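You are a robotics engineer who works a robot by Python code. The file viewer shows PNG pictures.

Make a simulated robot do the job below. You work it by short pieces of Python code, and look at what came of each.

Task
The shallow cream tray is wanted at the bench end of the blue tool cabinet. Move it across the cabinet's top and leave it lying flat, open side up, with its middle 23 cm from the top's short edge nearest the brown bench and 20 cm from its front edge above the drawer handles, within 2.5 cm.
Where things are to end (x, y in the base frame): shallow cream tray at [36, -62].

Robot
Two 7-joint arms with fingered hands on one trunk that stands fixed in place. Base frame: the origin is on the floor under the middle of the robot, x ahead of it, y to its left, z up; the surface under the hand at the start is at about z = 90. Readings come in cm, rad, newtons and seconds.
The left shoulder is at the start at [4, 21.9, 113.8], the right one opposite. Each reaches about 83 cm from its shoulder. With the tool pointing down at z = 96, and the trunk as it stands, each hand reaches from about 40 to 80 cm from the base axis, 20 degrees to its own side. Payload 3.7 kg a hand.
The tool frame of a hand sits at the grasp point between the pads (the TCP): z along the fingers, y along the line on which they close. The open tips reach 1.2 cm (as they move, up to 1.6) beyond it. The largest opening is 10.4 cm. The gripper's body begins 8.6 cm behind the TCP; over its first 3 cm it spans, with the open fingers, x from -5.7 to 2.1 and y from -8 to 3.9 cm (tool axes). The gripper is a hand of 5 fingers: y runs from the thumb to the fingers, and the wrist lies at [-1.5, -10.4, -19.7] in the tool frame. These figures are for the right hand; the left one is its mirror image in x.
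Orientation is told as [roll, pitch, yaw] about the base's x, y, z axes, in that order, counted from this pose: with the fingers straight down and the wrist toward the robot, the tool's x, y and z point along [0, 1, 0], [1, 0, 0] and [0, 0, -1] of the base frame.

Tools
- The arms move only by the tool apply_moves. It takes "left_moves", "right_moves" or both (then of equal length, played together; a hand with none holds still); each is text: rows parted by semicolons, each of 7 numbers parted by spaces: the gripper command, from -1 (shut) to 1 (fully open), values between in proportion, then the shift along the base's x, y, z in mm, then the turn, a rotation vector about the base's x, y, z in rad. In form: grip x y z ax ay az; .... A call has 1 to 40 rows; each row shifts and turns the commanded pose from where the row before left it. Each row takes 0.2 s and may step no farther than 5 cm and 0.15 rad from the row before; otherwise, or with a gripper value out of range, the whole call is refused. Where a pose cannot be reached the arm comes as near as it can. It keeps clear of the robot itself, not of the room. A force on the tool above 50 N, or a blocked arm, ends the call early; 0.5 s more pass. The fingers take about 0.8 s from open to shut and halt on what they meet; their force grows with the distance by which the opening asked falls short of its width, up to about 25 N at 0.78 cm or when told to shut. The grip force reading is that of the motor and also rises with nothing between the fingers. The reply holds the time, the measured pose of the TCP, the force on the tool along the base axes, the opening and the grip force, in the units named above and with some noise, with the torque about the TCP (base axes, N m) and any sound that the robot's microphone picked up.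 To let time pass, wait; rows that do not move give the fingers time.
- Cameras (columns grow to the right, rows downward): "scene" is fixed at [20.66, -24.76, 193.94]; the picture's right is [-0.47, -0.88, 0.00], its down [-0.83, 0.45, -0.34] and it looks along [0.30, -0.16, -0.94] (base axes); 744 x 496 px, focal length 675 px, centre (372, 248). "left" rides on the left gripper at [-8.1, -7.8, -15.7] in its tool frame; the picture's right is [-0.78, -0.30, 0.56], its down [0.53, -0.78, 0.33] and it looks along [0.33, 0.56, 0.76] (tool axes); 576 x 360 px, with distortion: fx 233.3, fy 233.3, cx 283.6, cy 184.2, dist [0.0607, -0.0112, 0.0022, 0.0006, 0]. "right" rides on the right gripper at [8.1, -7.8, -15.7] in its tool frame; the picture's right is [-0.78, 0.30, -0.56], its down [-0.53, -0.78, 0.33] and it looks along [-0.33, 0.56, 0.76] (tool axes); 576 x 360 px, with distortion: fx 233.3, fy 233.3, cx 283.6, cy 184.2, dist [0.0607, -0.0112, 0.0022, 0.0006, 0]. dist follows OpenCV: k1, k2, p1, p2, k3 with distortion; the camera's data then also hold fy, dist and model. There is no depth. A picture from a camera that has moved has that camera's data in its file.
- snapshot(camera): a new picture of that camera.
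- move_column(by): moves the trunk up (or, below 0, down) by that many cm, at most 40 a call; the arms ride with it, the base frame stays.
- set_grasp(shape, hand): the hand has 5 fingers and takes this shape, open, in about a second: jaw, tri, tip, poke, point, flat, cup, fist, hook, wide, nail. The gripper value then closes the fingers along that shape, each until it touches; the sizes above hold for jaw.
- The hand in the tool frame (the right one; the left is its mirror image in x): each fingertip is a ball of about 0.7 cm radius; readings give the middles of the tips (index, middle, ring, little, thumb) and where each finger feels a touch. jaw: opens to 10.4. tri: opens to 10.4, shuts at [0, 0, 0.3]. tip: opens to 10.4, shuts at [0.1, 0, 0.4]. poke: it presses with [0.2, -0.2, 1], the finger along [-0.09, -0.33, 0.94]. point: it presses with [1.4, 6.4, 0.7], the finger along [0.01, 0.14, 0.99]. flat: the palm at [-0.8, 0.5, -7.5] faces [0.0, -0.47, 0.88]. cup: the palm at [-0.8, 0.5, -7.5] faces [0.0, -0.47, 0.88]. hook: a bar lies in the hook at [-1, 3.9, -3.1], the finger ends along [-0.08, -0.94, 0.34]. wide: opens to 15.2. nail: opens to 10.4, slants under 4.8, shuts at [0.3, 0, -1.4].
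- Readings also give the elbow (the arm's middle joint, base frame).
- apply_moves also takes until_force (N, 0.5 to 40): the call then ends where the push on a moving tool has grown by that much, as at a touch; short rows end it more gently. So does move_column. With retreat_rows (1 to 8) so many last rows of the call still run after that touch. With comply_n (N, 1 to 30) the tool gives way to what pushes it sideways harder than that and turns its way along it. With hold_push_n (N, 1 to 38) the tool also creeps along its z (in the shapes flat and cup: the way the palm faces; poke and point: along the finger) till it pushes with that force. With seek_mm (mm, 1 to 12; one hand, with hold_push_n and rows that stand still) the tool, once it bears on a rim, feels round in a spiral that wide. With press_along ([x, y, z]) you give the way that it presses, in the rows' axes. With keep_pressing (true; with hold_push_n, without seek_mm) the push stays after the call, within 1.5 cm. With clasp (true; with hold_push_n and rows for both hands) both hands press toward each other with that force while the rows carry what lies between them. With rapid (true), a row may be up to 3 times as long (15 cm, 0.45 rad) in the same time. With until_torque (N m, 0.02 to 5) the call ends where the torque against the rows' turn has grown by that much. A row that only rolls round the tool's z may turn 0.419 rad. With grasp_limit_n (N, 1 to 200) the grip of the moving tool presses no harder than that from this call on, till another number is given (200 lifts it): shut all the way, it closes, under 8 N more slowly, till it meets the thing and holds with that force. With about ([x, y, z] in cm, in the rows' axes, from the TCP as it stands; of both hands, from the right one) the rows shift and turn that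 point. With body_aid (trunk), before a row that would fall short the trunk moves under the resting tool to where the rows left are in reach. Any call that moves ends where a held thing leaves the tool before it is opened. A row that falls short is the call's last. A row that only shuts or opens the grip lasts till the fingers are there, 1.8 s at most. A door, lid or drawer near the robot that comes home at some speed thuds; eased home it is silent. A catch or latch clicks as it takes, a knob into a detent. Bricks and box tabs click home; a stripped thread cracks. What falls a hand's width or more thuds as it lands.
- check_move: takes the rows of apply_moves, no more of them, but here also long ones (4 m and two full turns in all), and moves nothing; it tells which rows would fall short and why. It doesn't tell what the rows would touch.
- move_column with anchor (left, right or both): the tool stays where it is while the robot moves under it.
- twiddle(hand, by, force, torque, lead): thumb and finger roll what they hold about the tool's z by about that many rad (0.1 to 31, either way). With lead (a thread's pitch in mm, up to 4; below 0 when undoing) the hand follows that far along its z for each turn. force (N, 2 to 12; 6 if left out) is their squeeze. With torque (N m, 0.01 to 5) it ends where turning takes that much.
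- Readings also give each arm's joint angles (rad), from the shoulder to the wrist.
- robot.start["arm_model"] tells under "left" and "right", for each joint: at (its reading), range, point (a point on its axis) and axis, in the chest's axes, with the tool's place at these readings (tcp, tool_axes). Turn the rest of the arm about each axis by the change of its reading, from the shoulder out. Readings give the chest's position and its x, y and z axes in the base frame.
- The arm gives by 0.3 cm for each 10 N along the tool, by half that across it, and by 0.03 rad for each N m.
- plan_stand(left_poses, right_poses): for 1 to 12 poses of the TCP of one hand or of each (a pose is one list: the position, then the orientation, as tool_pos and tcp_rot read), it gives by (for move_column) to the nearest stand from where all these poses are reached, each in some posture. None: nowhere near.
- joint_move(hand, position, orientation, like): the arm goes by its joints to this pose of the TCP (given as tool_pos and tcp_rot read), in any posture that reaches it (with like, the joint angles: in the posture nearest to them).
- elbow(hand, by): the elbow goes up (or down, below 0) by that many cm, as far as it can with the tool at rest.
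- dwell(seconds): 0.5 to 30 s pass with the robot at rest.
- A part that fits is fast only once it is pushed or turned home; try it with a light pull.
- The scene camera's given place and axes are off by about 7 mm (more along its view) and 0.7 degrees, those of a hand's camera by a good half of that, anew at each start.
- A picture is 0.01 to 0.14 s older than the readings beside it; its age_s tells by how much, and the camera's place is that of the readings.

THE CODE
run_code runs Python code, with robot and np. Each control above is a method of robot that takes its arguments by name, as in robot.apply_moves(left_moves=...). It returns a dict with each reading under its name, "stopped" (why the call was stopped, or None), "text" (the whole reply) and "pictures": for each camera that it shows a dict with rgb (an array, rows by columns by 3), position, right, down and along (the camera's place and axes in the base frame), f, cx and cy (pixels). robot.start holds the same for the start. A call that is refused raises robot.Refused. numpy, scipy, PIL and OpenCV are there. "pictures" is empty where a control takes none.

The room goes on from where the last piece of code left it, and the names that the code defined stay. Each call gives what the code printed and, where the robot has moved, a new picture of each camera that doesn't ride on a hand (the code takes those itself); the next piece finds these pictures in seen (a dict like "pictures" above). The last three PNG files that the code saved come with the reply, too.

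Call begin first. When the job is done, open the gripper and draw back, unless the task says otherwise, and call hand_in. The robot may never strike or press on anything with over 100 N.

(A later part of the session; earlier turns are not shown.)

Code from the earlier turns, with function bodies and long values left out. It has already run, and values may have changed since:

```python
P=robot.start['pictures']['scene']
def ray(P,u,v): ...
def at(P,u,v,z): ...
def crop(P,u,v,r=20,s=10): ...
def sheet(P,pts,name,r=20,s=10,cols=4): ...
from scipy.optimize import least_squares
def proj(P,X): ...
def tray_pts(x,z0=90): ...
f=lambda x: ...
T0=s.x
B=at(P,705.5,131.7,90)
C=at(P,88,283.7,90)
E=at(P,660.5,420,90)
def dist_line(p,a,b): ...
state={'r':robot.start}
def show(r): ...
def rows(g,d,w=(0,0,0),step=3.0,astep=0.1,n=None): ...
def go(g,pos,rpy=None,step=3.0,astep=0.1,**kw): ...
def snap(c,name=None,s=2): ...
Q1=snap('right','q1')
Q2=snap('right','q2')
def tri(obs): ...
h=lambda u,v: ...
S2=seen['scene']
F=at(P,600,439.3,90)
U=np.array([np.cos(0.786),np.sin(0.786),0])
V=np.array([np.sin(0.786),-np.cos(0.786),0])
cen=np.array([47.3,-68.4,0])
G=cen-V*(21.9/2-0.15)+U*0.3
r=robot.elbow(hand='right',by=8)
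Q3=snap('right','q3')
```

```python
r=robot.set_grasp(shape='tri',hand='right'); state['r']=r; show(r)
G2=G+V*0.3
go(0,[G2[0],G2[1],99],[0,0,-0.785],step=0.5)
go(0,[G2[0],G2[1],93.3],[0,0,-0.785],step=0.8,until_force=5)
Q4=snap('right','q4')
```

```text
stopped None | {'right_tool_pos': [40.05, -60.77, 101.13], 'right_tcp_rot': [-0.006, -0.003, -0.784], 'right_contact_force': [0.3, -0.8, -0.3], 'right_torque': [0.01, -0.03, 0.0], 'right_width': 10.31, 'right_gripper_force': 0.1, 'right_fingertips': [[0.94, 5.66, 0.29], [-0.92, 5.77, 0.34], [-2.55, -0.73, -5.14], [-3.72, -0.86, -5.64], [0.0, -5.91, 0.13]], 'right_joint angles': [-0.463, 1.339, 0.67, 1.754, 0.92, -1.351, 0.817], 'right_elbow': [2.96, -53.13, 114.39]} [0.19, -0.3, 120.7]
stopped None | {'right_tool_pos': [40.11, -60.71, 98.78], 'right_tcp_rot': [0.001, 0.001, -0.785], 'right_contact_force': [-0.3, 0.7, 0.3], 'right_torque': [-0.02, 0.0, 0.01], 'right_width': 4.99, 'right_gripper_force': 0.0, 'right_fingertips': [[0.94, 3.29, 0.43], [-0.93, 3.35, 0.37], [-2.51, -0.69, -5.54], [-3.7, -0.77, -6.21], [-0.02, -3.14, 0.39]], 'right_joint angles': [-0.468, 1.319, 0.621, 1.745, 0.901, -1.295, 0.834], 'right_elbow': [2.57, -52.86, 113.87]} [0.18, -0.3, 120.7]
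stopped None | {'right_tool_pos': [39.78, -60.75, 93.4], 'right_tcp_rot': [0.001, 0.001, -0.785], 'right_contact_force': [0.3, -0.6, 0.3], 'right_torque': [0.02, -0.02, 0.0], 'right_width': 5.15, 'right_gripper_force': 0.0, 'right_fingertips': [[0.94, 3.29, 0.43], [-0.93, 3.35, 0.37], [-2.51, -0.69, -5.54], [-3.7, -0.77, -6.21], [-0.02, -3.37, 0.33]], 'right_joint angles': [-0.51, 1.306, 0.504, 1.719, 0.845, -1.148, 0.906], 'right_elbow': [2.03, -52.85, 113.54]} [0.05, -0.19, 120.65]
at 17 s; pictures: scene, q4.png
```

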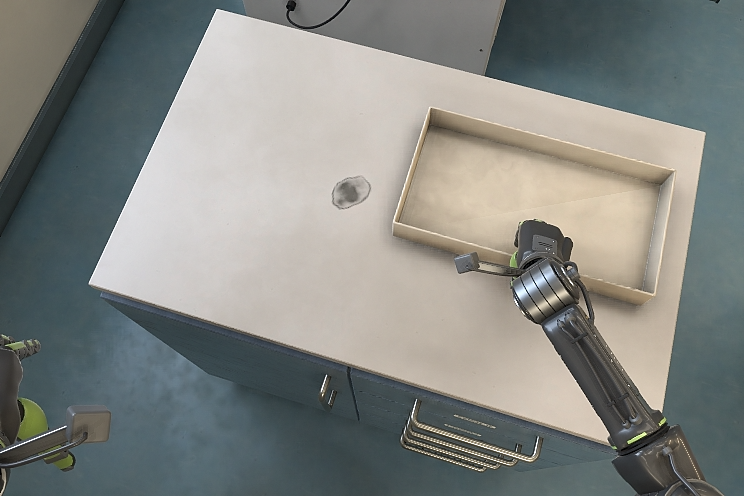

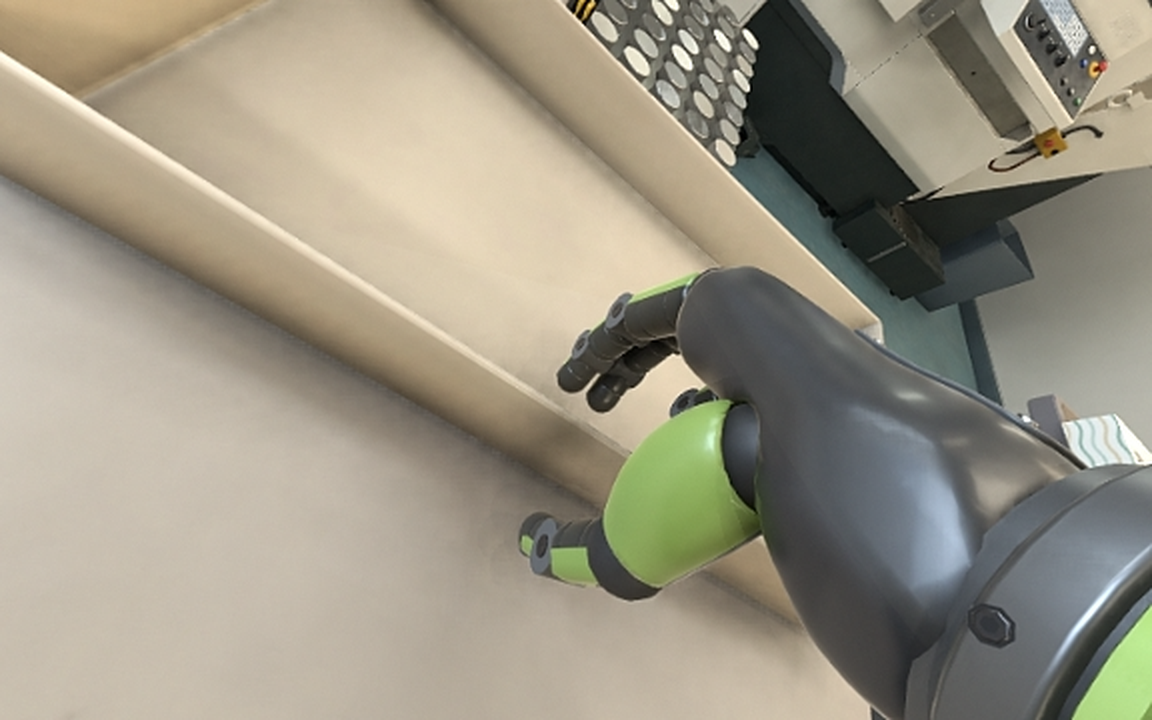

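```python
r=robot.apply_moves(right_moves='-0.3 0 0 0 0 0 0; -0.55 0 0 0 0 0 0; -0.75 0 0 0 0 0 0; -1 0 0 0 0 0 0; -1 0 0 0 0 0 0; -1 0 0 0 0 0 0',grasp_limit_n=15); state['r']=r; print(r['text'])
Q5=snap('right','q5')
```

```text
time: 21.5
left_tool_pos: [42.64, -1.12, 127.65]
left_tcp_rot: [0.002, 0.001, 0.0]
left_contact_force: [0.2, 0.2, -0.3]
left_mean force: [0.01, 0.03, 0.07]
left_torque: [0.0, -0.04, 0.0]
left_width: 10.36
left_gripper_force: 0.1
left_shape: jaw
left_fingertips: [[-0.59, 5.81, 0.31], [1.12, 5.87, 0.39], [2.83, 6.02, -0.01], [4.39, 5.66, -1.93], [-0.04, -5.86, 0.17]]
left_joint angles: [2.14, 0.264, -1.326, 1.655, 1.515, -1.801, 1.377]
left_elbow: [30.0, 28.14, 137.61]
right_tool_pos: [39.82, -60.77, 93.37]
right_tcp_rot: [0.001, 0.001, -0.785]
right_contact_force: [1.1, 0.0, -0.1]
right_mean force: [0.32, -0.27, 0.07]
right_torque: [-0.03, -0.02, 0.06]
right_width: 0.35
right_gripper_force: 15.1
right_shape: tri
right_fingertips: [[0.8, 0.84, 0.23], [-0.84, 0.77, 0.4], [-2.53, -0.69, -6.33], [-3.62, -0.64, -6.83], [-0.03, -0.52, 0.24]]
right_touch: [[0.73, 0.49, 0.3], [-0.9, 0.42, 0.39], -, -, [-0.07, 0.03, 0.18]]
right_joint angles: [-0.511, 1.306, 0.504, 1.719, 0.843, -1.148, 0.906]
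right_elbow: [1.89, -52.73, 113.32]
right joints allow a turn about the tool's z of: [1.745, -1.222]
trunk travel left (down, up): [-44.5, 2.6]
chest position: [0.09, -0.22, 120.65]
chest axes: [[1.0, 0.0001, -0.0018], [0.0, 1.0, 0.0026], [0.0018, -0.0026, 1.0]]
at 22 s; pictures: scene, q5.png
```

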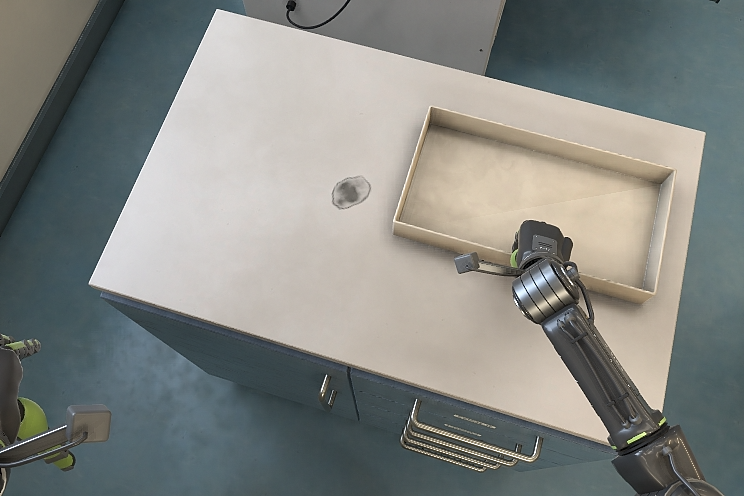

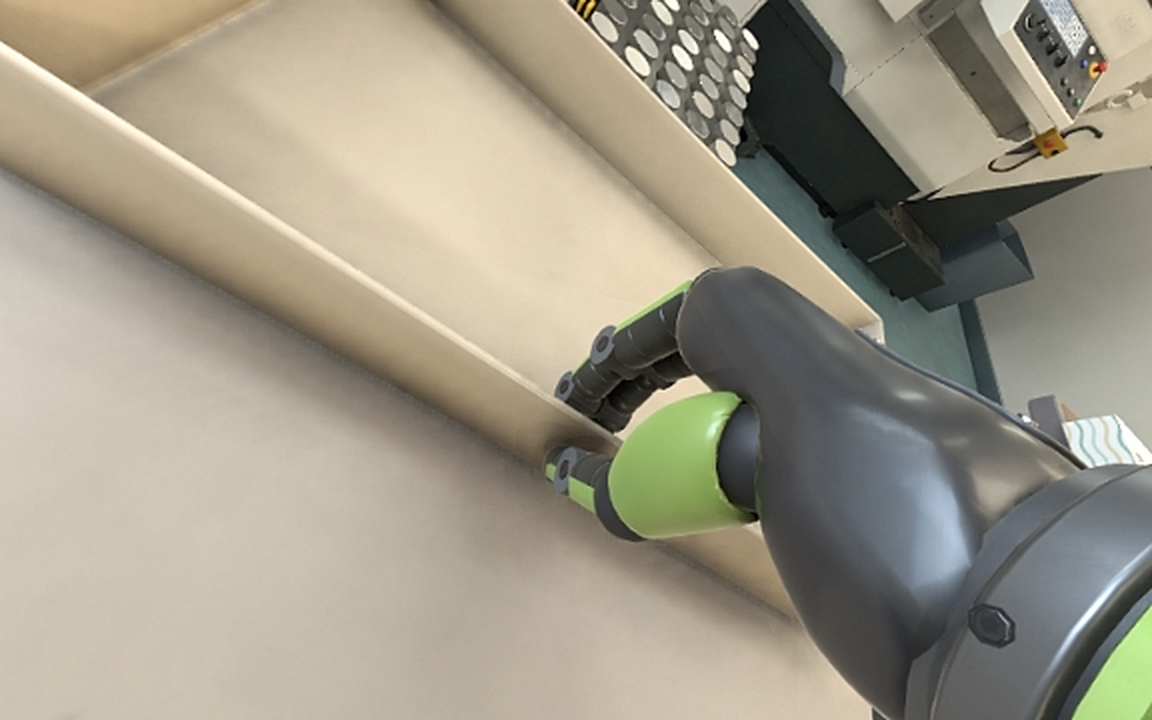

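```python
Dtot=-3.35*U-13.0*V
start_tcp=np.array(state['r']['right_tool_pos'])
r=robot.apply_moves(right_moves=rows(-1,Dtot/3,step=0.4),until_force=15); state['r']=r; show(r)
Q6=snap('right','q6')
```

```text
stopped None | {'right_tool_pos': [36.18, -58.57, 93.26], 'right_tcp_rot': [-0.001, 0.001, -0.785], 'right_contact_force': [-0.5, -1.1, -1.4], 'right_torque': [-0.01, -0.01, 0.02], 'right_width': 0.45, 'right_gripper_force': 15.5, 'right_fingertips': [[0.91, 0.82, 0.3], [-1.02, 0.84, 0.39], [-2.53, -0.35, -6.56], [-3.66, -0.5, -7.11], [-0.06, -0.59, 0.15]], 'right_touch': [[0.89, 0.28, 0.28], [-1.02, 0.39, 0.45], None, None, [-0.11, -0.02, 0.22]], 'right_joint angles': [-0.6, 1.14, 0.682, 1.895, 0.764, -1.274, 0.864], 'right_elbow': [-1.6, -51.49, 109.7]} [0.05, -0.21, 120.65]
at 25 s; pictures: scene, q6.png
```

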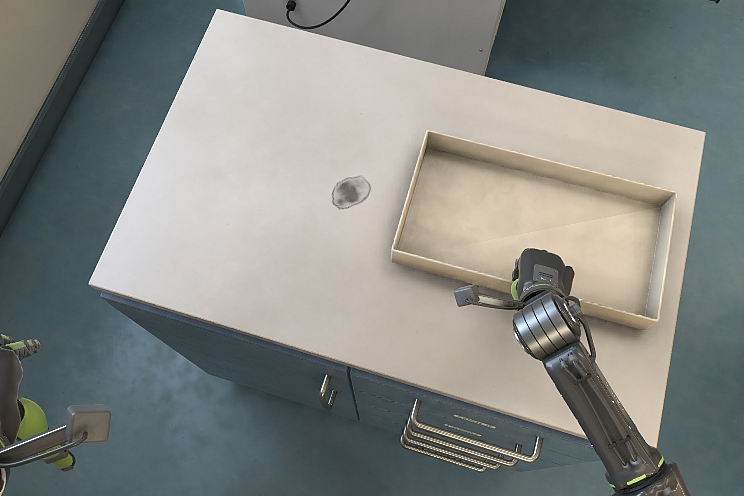

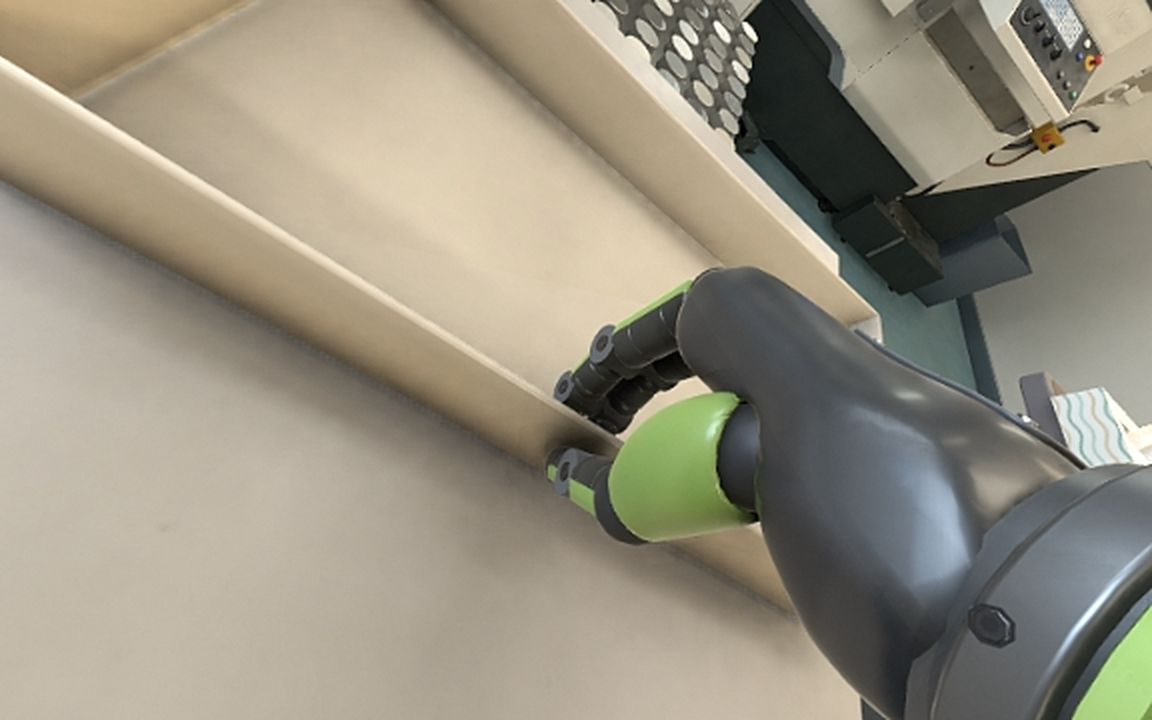

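```python
rem=start_tcp+Dtot-np.array(state['r']['right_tool_pos']); rem[2]=0
print(rem, robot.check_move(right_moves=rows(-1,rem,step=0.4))['text'])
r=robot.apply_moves(right_moves=rows(-1,rem,step=0.4),until_force=15); state['r']=r; show(r)
S3=snap('scene','s')
Q7=snap('right','q7')
```

```text
[-7.92530046  4.61662125  0.        ] every row is in reach
right fingertips at the last pose, as now bent (base frame): [[29.6, -53.8, 93.1], [28.2, -55.2, 93.0], [26.3, -55.4, 100.0], [25.4, -56.2, 100.5], [27.9, -53.6, 93.2]]
stopped None | {'right_tool_pos': [28.33, -53.89, 93.47], 'right_tcp_rot': [0.001, 0.0, -0.785], 'right_contact_force': [1.2, -0.7, -1.4], 'right_torque': [0.01, -0.03, 0.04], 'right_width': 0.29, 'right_gripper_force': 15.1, 'right_fingertips': [[0.83, 0.85, 0.38], [-0.78, 0.79, 0.42], [-2.53, -0.35, -6.56], [-3.66, -0.5, -7.11], [0.03, -0.62, 0.23]], 'right_touch': [[0.68, 0.33, 0.28], [-0.78, 0.42, 0.41], None, None, [0.03, -0.05, 0.2]], 'right_joint angles': [-0.773, 0.864, 0.902, 2.217, 0.698, -1.398, 0.81], 'right_elbow': [-8.77, -46.83, 105.91]} [0.06, -0.32, 120.76]
at 30 s; pictures: scene, s.png, q7.png
```

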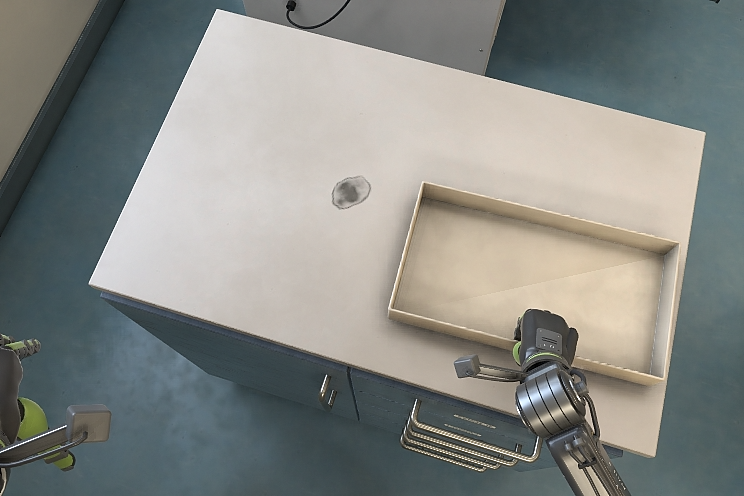

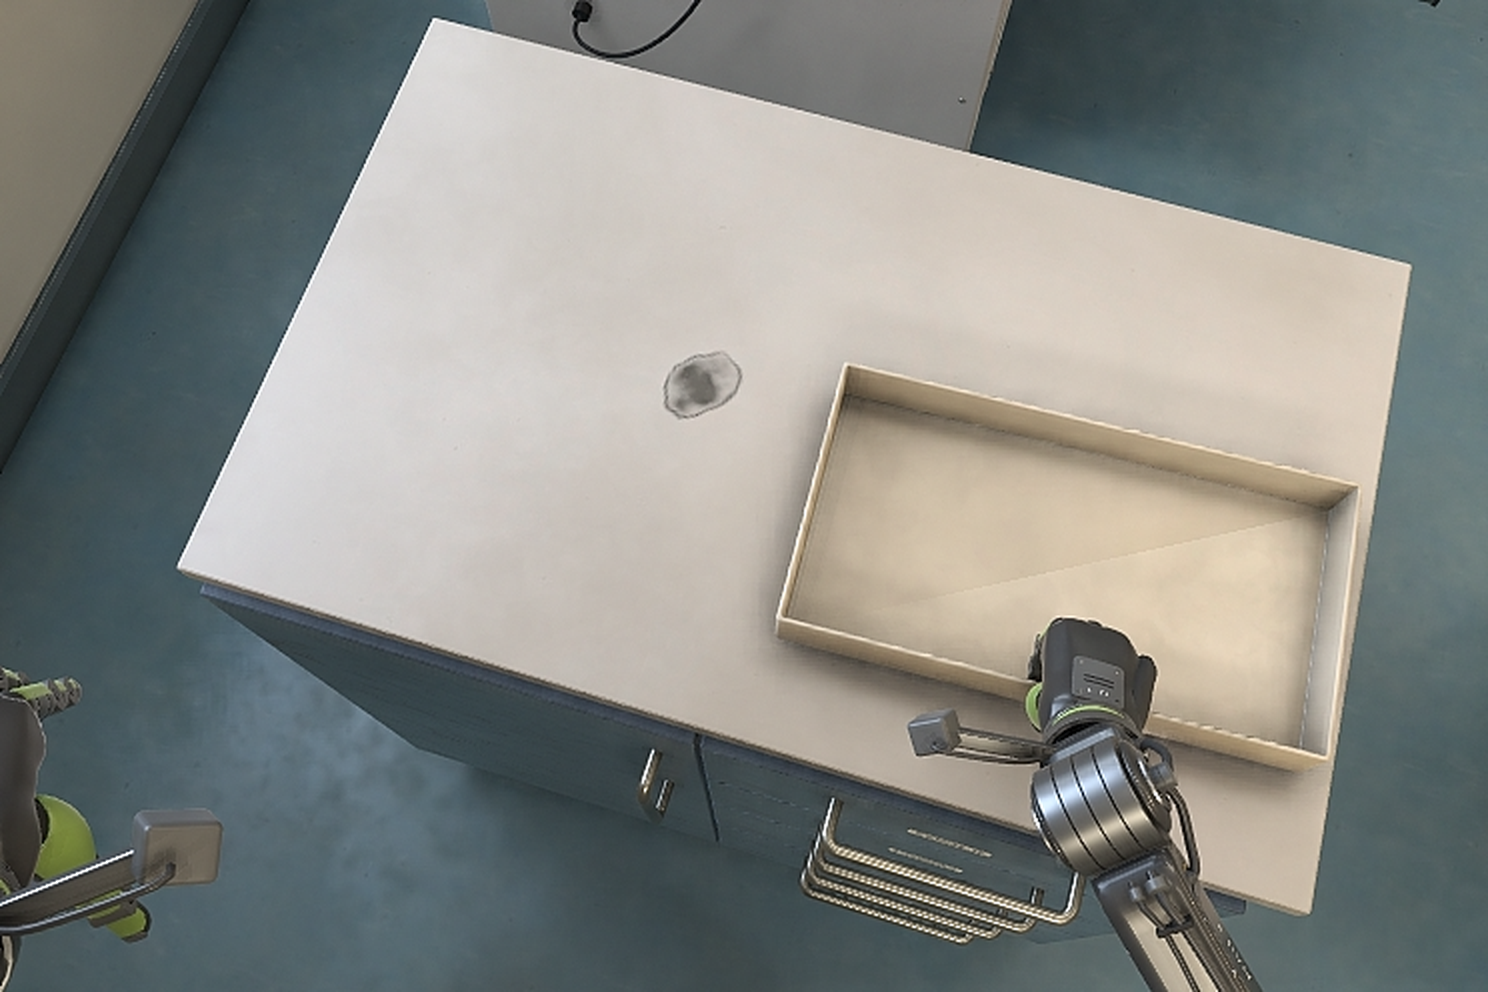

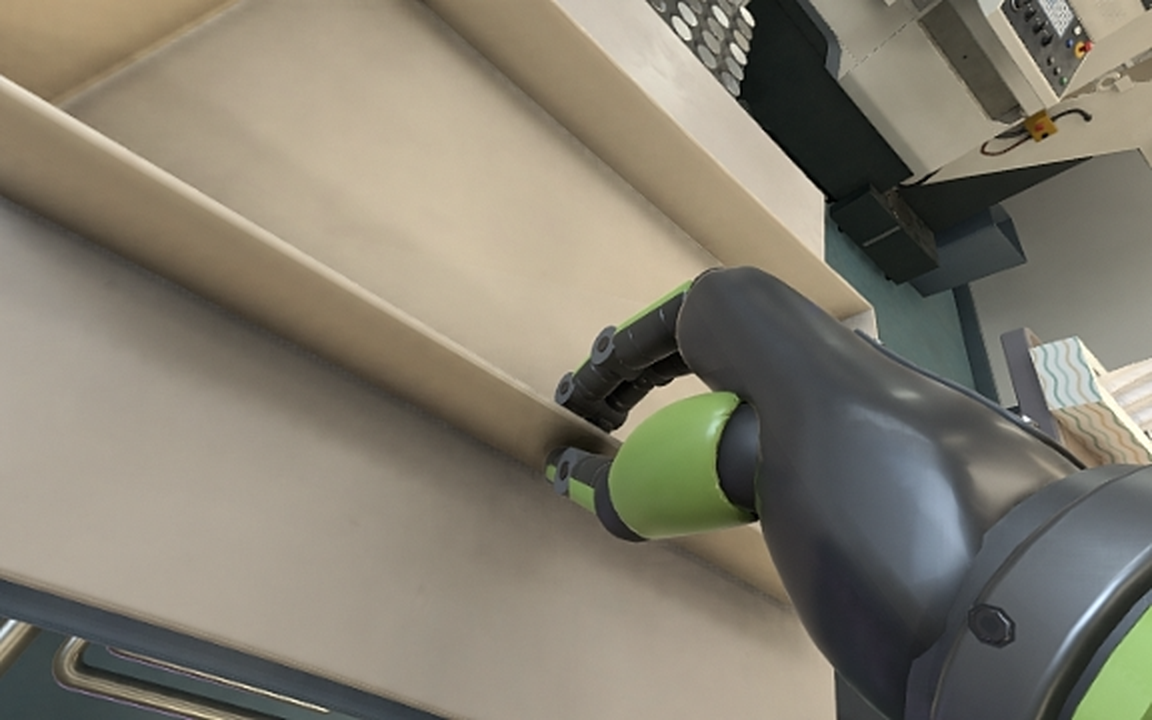

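```python
def fit(Pp,obs):
    f=lambda x:np.concatenate([proj(Pp,tray_pts([*x,*T0[3:]])[k])-np.array(o) for k,o in obs.items()])
    s=least_squares(f,[36,-62,0.78]); x=s.x
    print('centre',x[:2].round(2),'yaw',np.degrees(x[2]).round(1),'res',s.fun.round(1),'short edge',dist_line(x[:2],Dc,B).round(2),'front',dist_line(x[:2],C,Dc).round(2)); return x
Dc=at(S3,*h(1311,912),90); print(Dc)
x=fit(S3,dict(a=h(844,362),b=h(1361,485),c=h(1330,760),d=h(777,617)))
sheet(S3,[(424,188),(674,248),(658,378),(394,312),(652,452)],'c.png',cols=3)
```

```text
[  4.9527865  -63.68599276  90.        ]
centre [ 35.8  -61.38] yaw 47.0 res [ 0.4 -0.4  0.2 -0.3 -0.6 -0.1  0.   0.7] short edge 23.47 front 20.16
at 30 s; pictures: c.png
```

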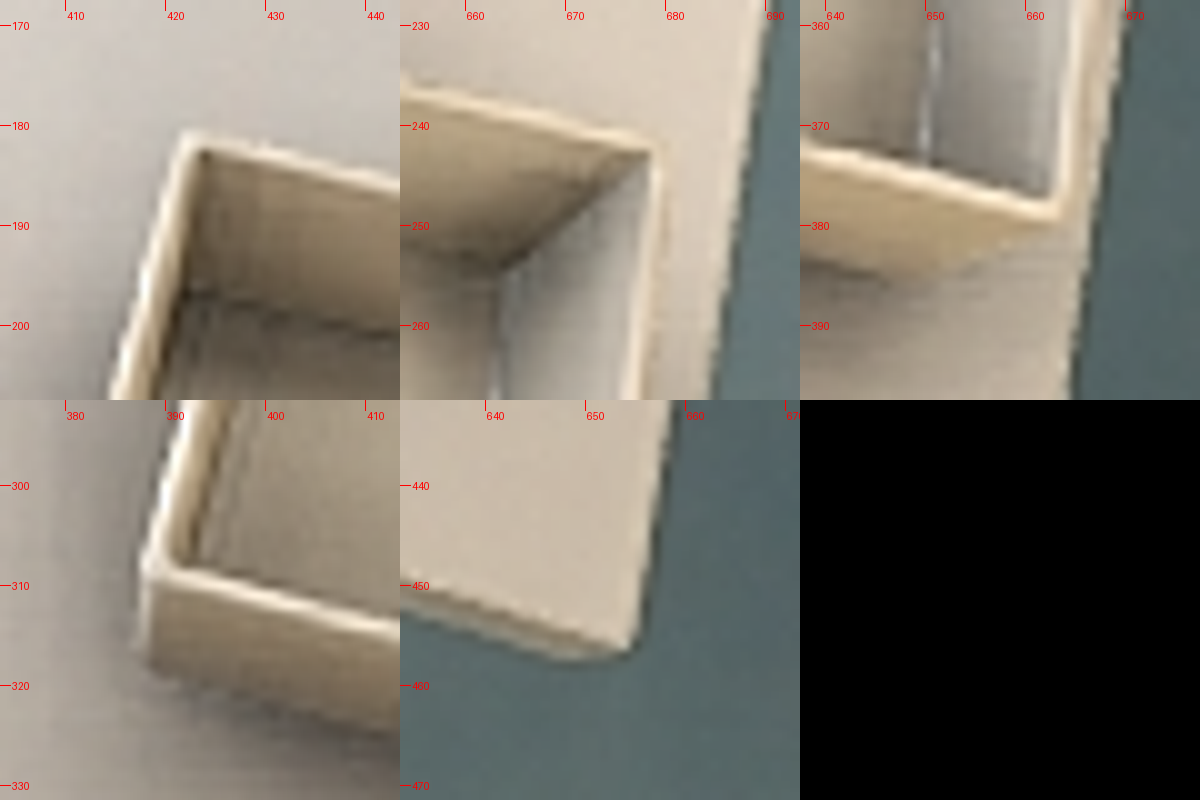

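```python
r=robot.apply_moves(right_moves=rows(-1,(0,0,-0.1),(0,0,-0.035),n=6),until_force=10); state['r']=r; show(r)
r=robot.apply_moves(right_moves='-0.8 0 0 0 0 0 0; -0.6 0 0 0 0 0 0; -0.3 0 0 0 0 0 0; 0 0 0 0 0 0 0; 0 0 0 0 0 0 0; 0 0 0 0 0 0 0'); state['r']=r; show(r)
print(robot.check_move(right_moves='0 0 0 80 0 0 0; 0 40 60 100 0 0 0.3')['text'])
r=robot.apply_moves(right_moves=rows(0,(0,0,8),step=0.8),until_force=6); state['r']=r; show(r)
Q8=snap('right','q8')
```

```text
stopped None | {'right_tool_pos': [28.3, -53.91, 93.46], 'right_tcp_rot': [0.005, -0.001, -0.815], 'right_contact_force': [-0.6, -1.0, 0.1], 'right_torque': [-0.01, 0.02, 0.06], 'right_width': 0.22, 'right_gripper_force': 15.3, 'right_fingertips': [[0.87, 0.78, 0.3], [-0.56, 0.8, 0.27], [-2.53, -0.35, -6.56], [-3.66, -0.5, -7.11], [0.06, -0.64, 0.28]], 'right_touch': [[0.86, 0.29, 0.27], [-0.56, 0.3, 0.36], None, None, [0.17, -0.17, 0.24]], 'right_joint angles': [-0.763, 0.867, 0.89, 2.22, 0.681, -1.421, 0.846], 'right_elbow': [-8.45, -47.0, 105.9]} [0.02, -0.32, 120.76]
stopped None | {'right_tool_pos': [28.32, -53.88, 93.52], 'right_tcp_rot': [0.005, -0.001, -0.815], 'right_contact_force': [-0.6, -0.1, 1.1], 'right_mean force': [-0.11, -0.14, -0.22], 'right_torque': [0.0, -0.01, -0.01], 'right_width': 5.14, 'right_gripper_force': 0.1, 'right_fingertips': [[0.91, 3.34, 0.41], [-0.86, 3.26, 0.45], [-2.57, -0.66, -5.5], [-3.64, -0.74, -6.15], [0.01, -3.42, 0.2]], 'right_joint angles': [-0.763, 0.869, 0.89, 2.22, 0.681, -1.422, 0.848], 'right_elbow': [-7.98, -47.25, 106.0]} [0.03, -0.28, 120.76]
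every row is in reach
right fingertips at the last pose, as now bent (base frame): [[35.7, -48.8, 110.9], [34.8, -50.3, 110.9], [30.5, -49.7, 116.8], [29.9, -50.6, 117.5], [29.4, -46.2, 111.1]]
stopped None | {'right_tool_pos': [28.41, -53.86, 101.28], 'right_tcp_rot': [0.005, -0.001, -0.815], 'right_contact_force': [-0.3, 0.1, -0.1], 'right_torque': [0.04, -0.01, 0.0], 'right_width': 5.14, 'right_gripper_force': 0.0, 'right_fingertips': [[0.91, 3.34, 0.41], [-0.86, 3.26, 0.45], [-2.57, -0.66, -5.5], [-3.64, -0.74, -6.15], [0.01, -3.42, 0.2]], 'right_joint angles': [-0.723, 0.979, 1.101, 2.253, 0.864, -1.639, 0.826], 'right_elbow': [-6.07, -48.9, 107.95]} [0.04, -0.28, 120.75]
at 38 s; pictures: scene, q8.png
```

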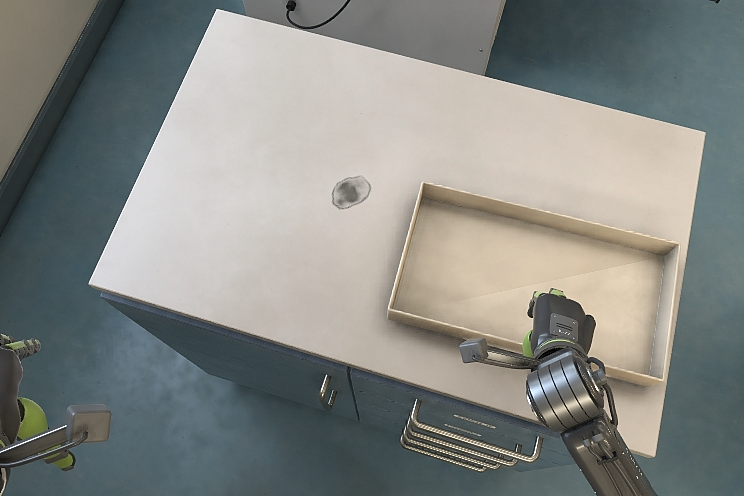

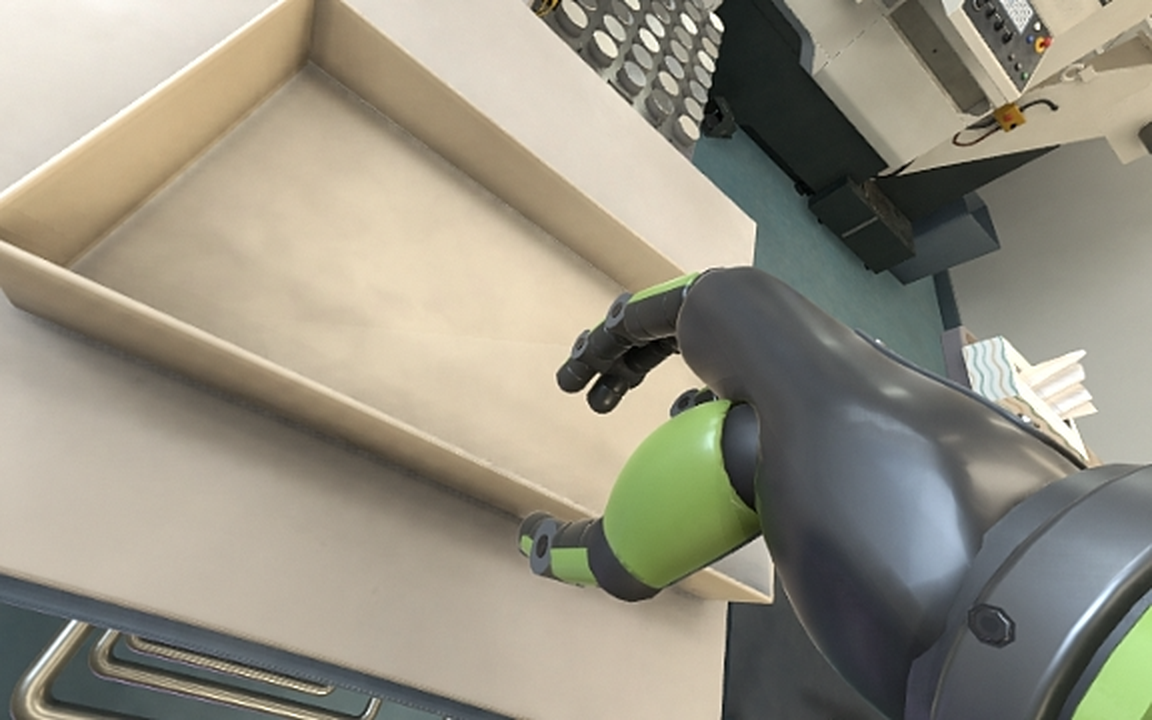

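```python
print(robot.check_move(right_moves='1 30 20 90 0 0 0; 1 80 200 60 0 0 0.815')['text'])
go(1,[31.4,-51.9,110.3],step=2)
go(1,[39.4,-32,116],[0,0,0],step=2.5)
S4=snap('scene','s')
sheet(S4,[(424,188),(674,248),(658,378),(394,312)],'c.png',cols=4)
```

```text
every row is in reach
right fingertips at the last pose, as now bent (base frame): [[42.7, -31.0, 115.9], [42.7, -32.8, 115.9], [38.6, -34.4, 121.8], [38.5, -35.5, 122.5], [36.0, -31.9, 116.1]]
stopped None | {'right_tool_pos': [31.33, -52.07, 110.39], 'right_tcp_rot': [0.005, -0.001, -0.815], 'right_contact_force': [0.3, -0.1, 0.0], 'right_torque': [0.01, -0.01, 0.02], 'right_width': 10.16, 'right_gripper_force': 0.1, 'right_fingertips': [[0.86, 5.92, 0.29], [-0.89, 5.89, 0.35], [-2.57, -0.66, -5.5], [-3.64, -0.74, -6.15], [-0.03, -6.05, 0.22]], 'right_joint angles': [-0.621, 1.257, 1.197, 2.192, 1.054, -1.841, 0.939], 'right_elbow': [0.28, -52.8, 113.44]} [0.22, -0.15, 120.65]
stopped None | {'right_tool_pos': [39.5, -31.99, 115.82], 'right_tcp_rot': [-0.006, 0.006, -0.005], 'right_contact_force': [-0.8, 0.9, -0.1], 'right_torque': [-0.01, 0.01, -0.04], 'right_width': 10.16, 'right_gripper_force': 0.0, 'right_fingertips': [[0.86, 5.92, 0.29], [-0.89, 5.89, 0.35], [-2.57, -0.66, -5.5], [-3.64, -0.74, -6.15], [-0.03, -6.05, 0.22]], 'right_joint angles': [-0.553, 1.768, 1.051, 2.201, 1.534, -1.412, 0.81], 'right_elbow': [9.04, -52.7, 127.13]} [0.22, -0.37, 120.63]
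at 42 s; pictures: scene, s.png, c.png
```

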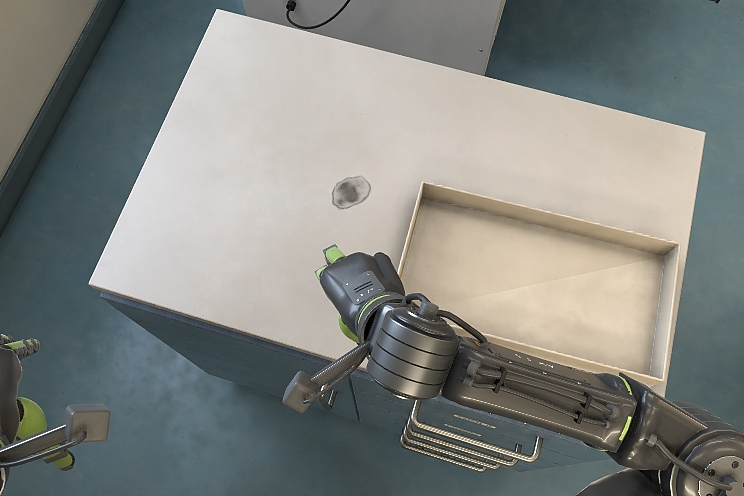

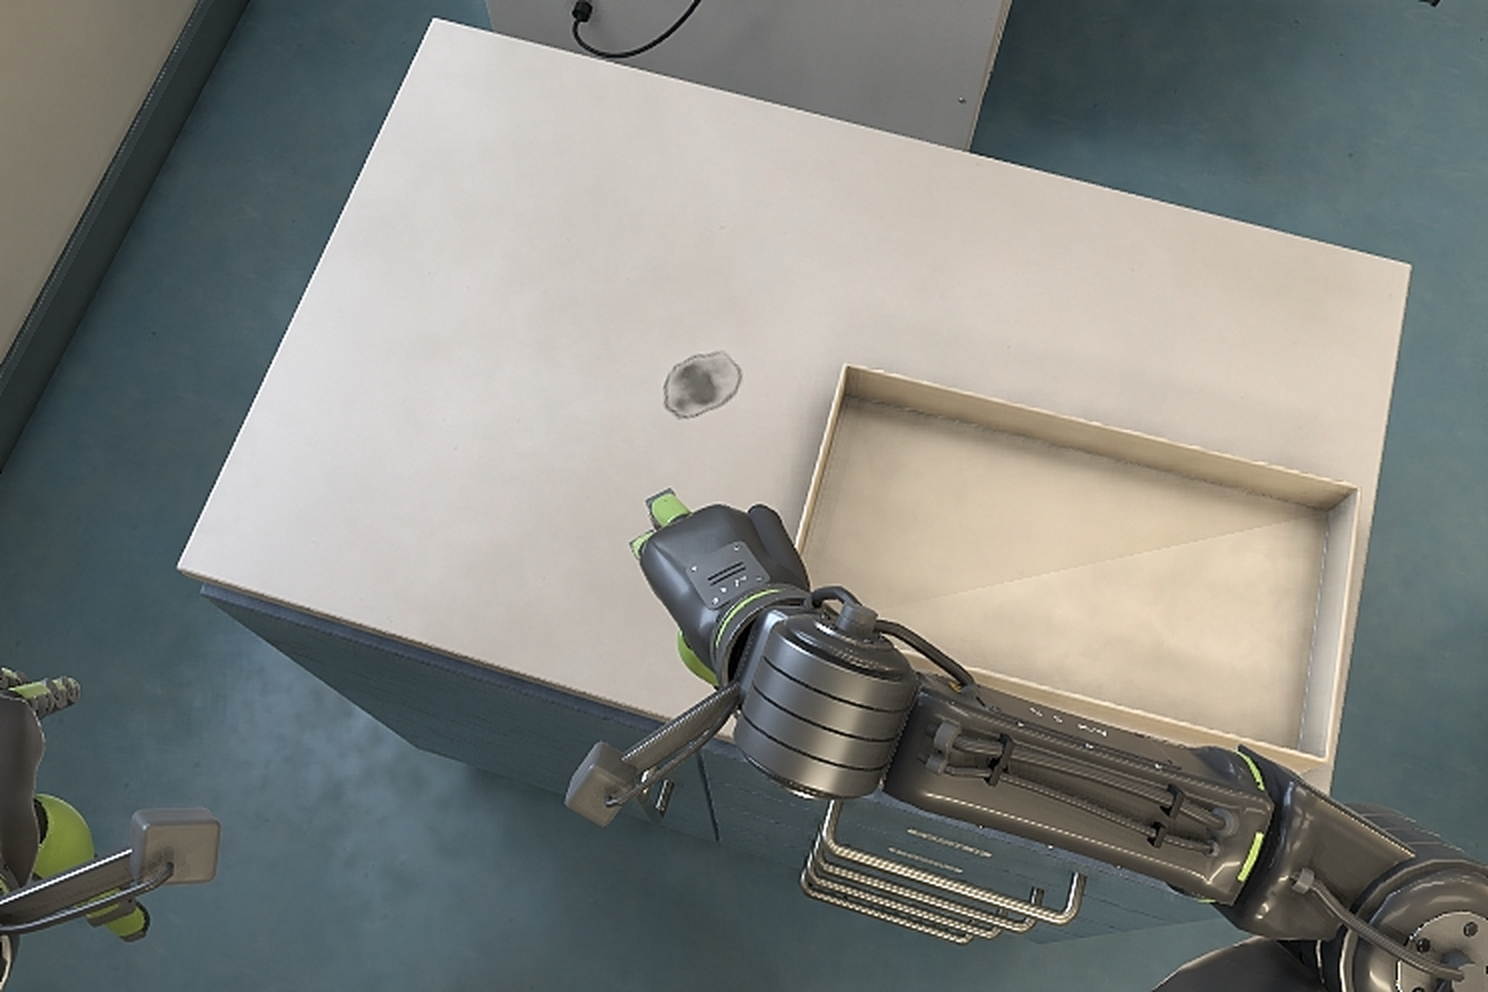

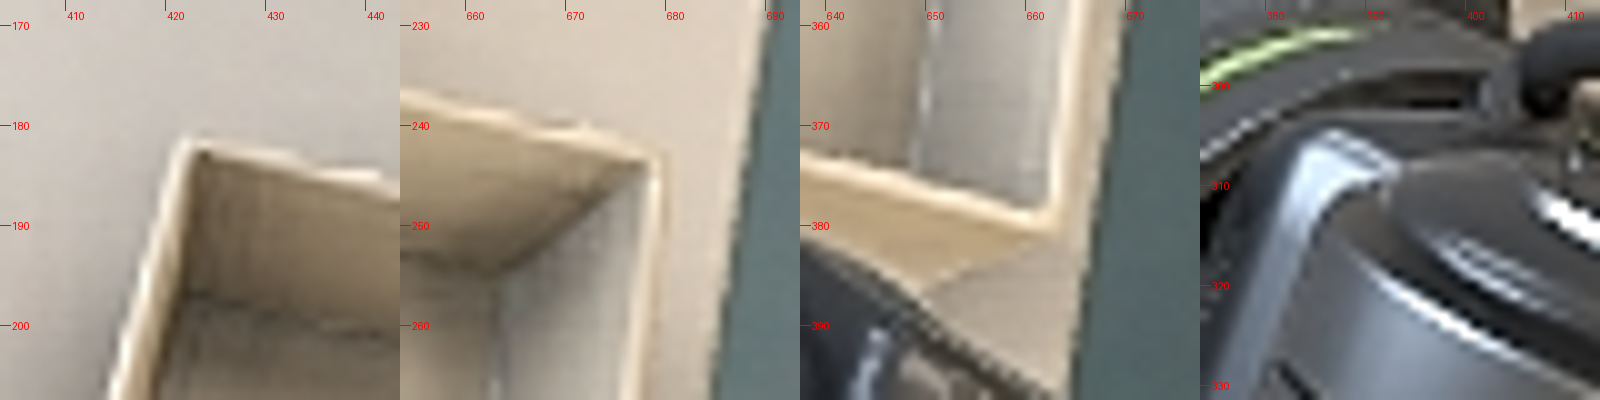

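```python
x=fit(S4,dict(a=(421.5,181),b=(680,243.2),c=(663.7,381)))
```

```text
centre [ 35.71 -61.22] yaw 46.9 res [ 0.2  0.2  0.  -0.1 -0.2 -0.1] short edge 23.52 front 19.98
at 42 s; pictures: none, as the robot has not moved
```

Request:
hand_in()

```text
Handed in.
```

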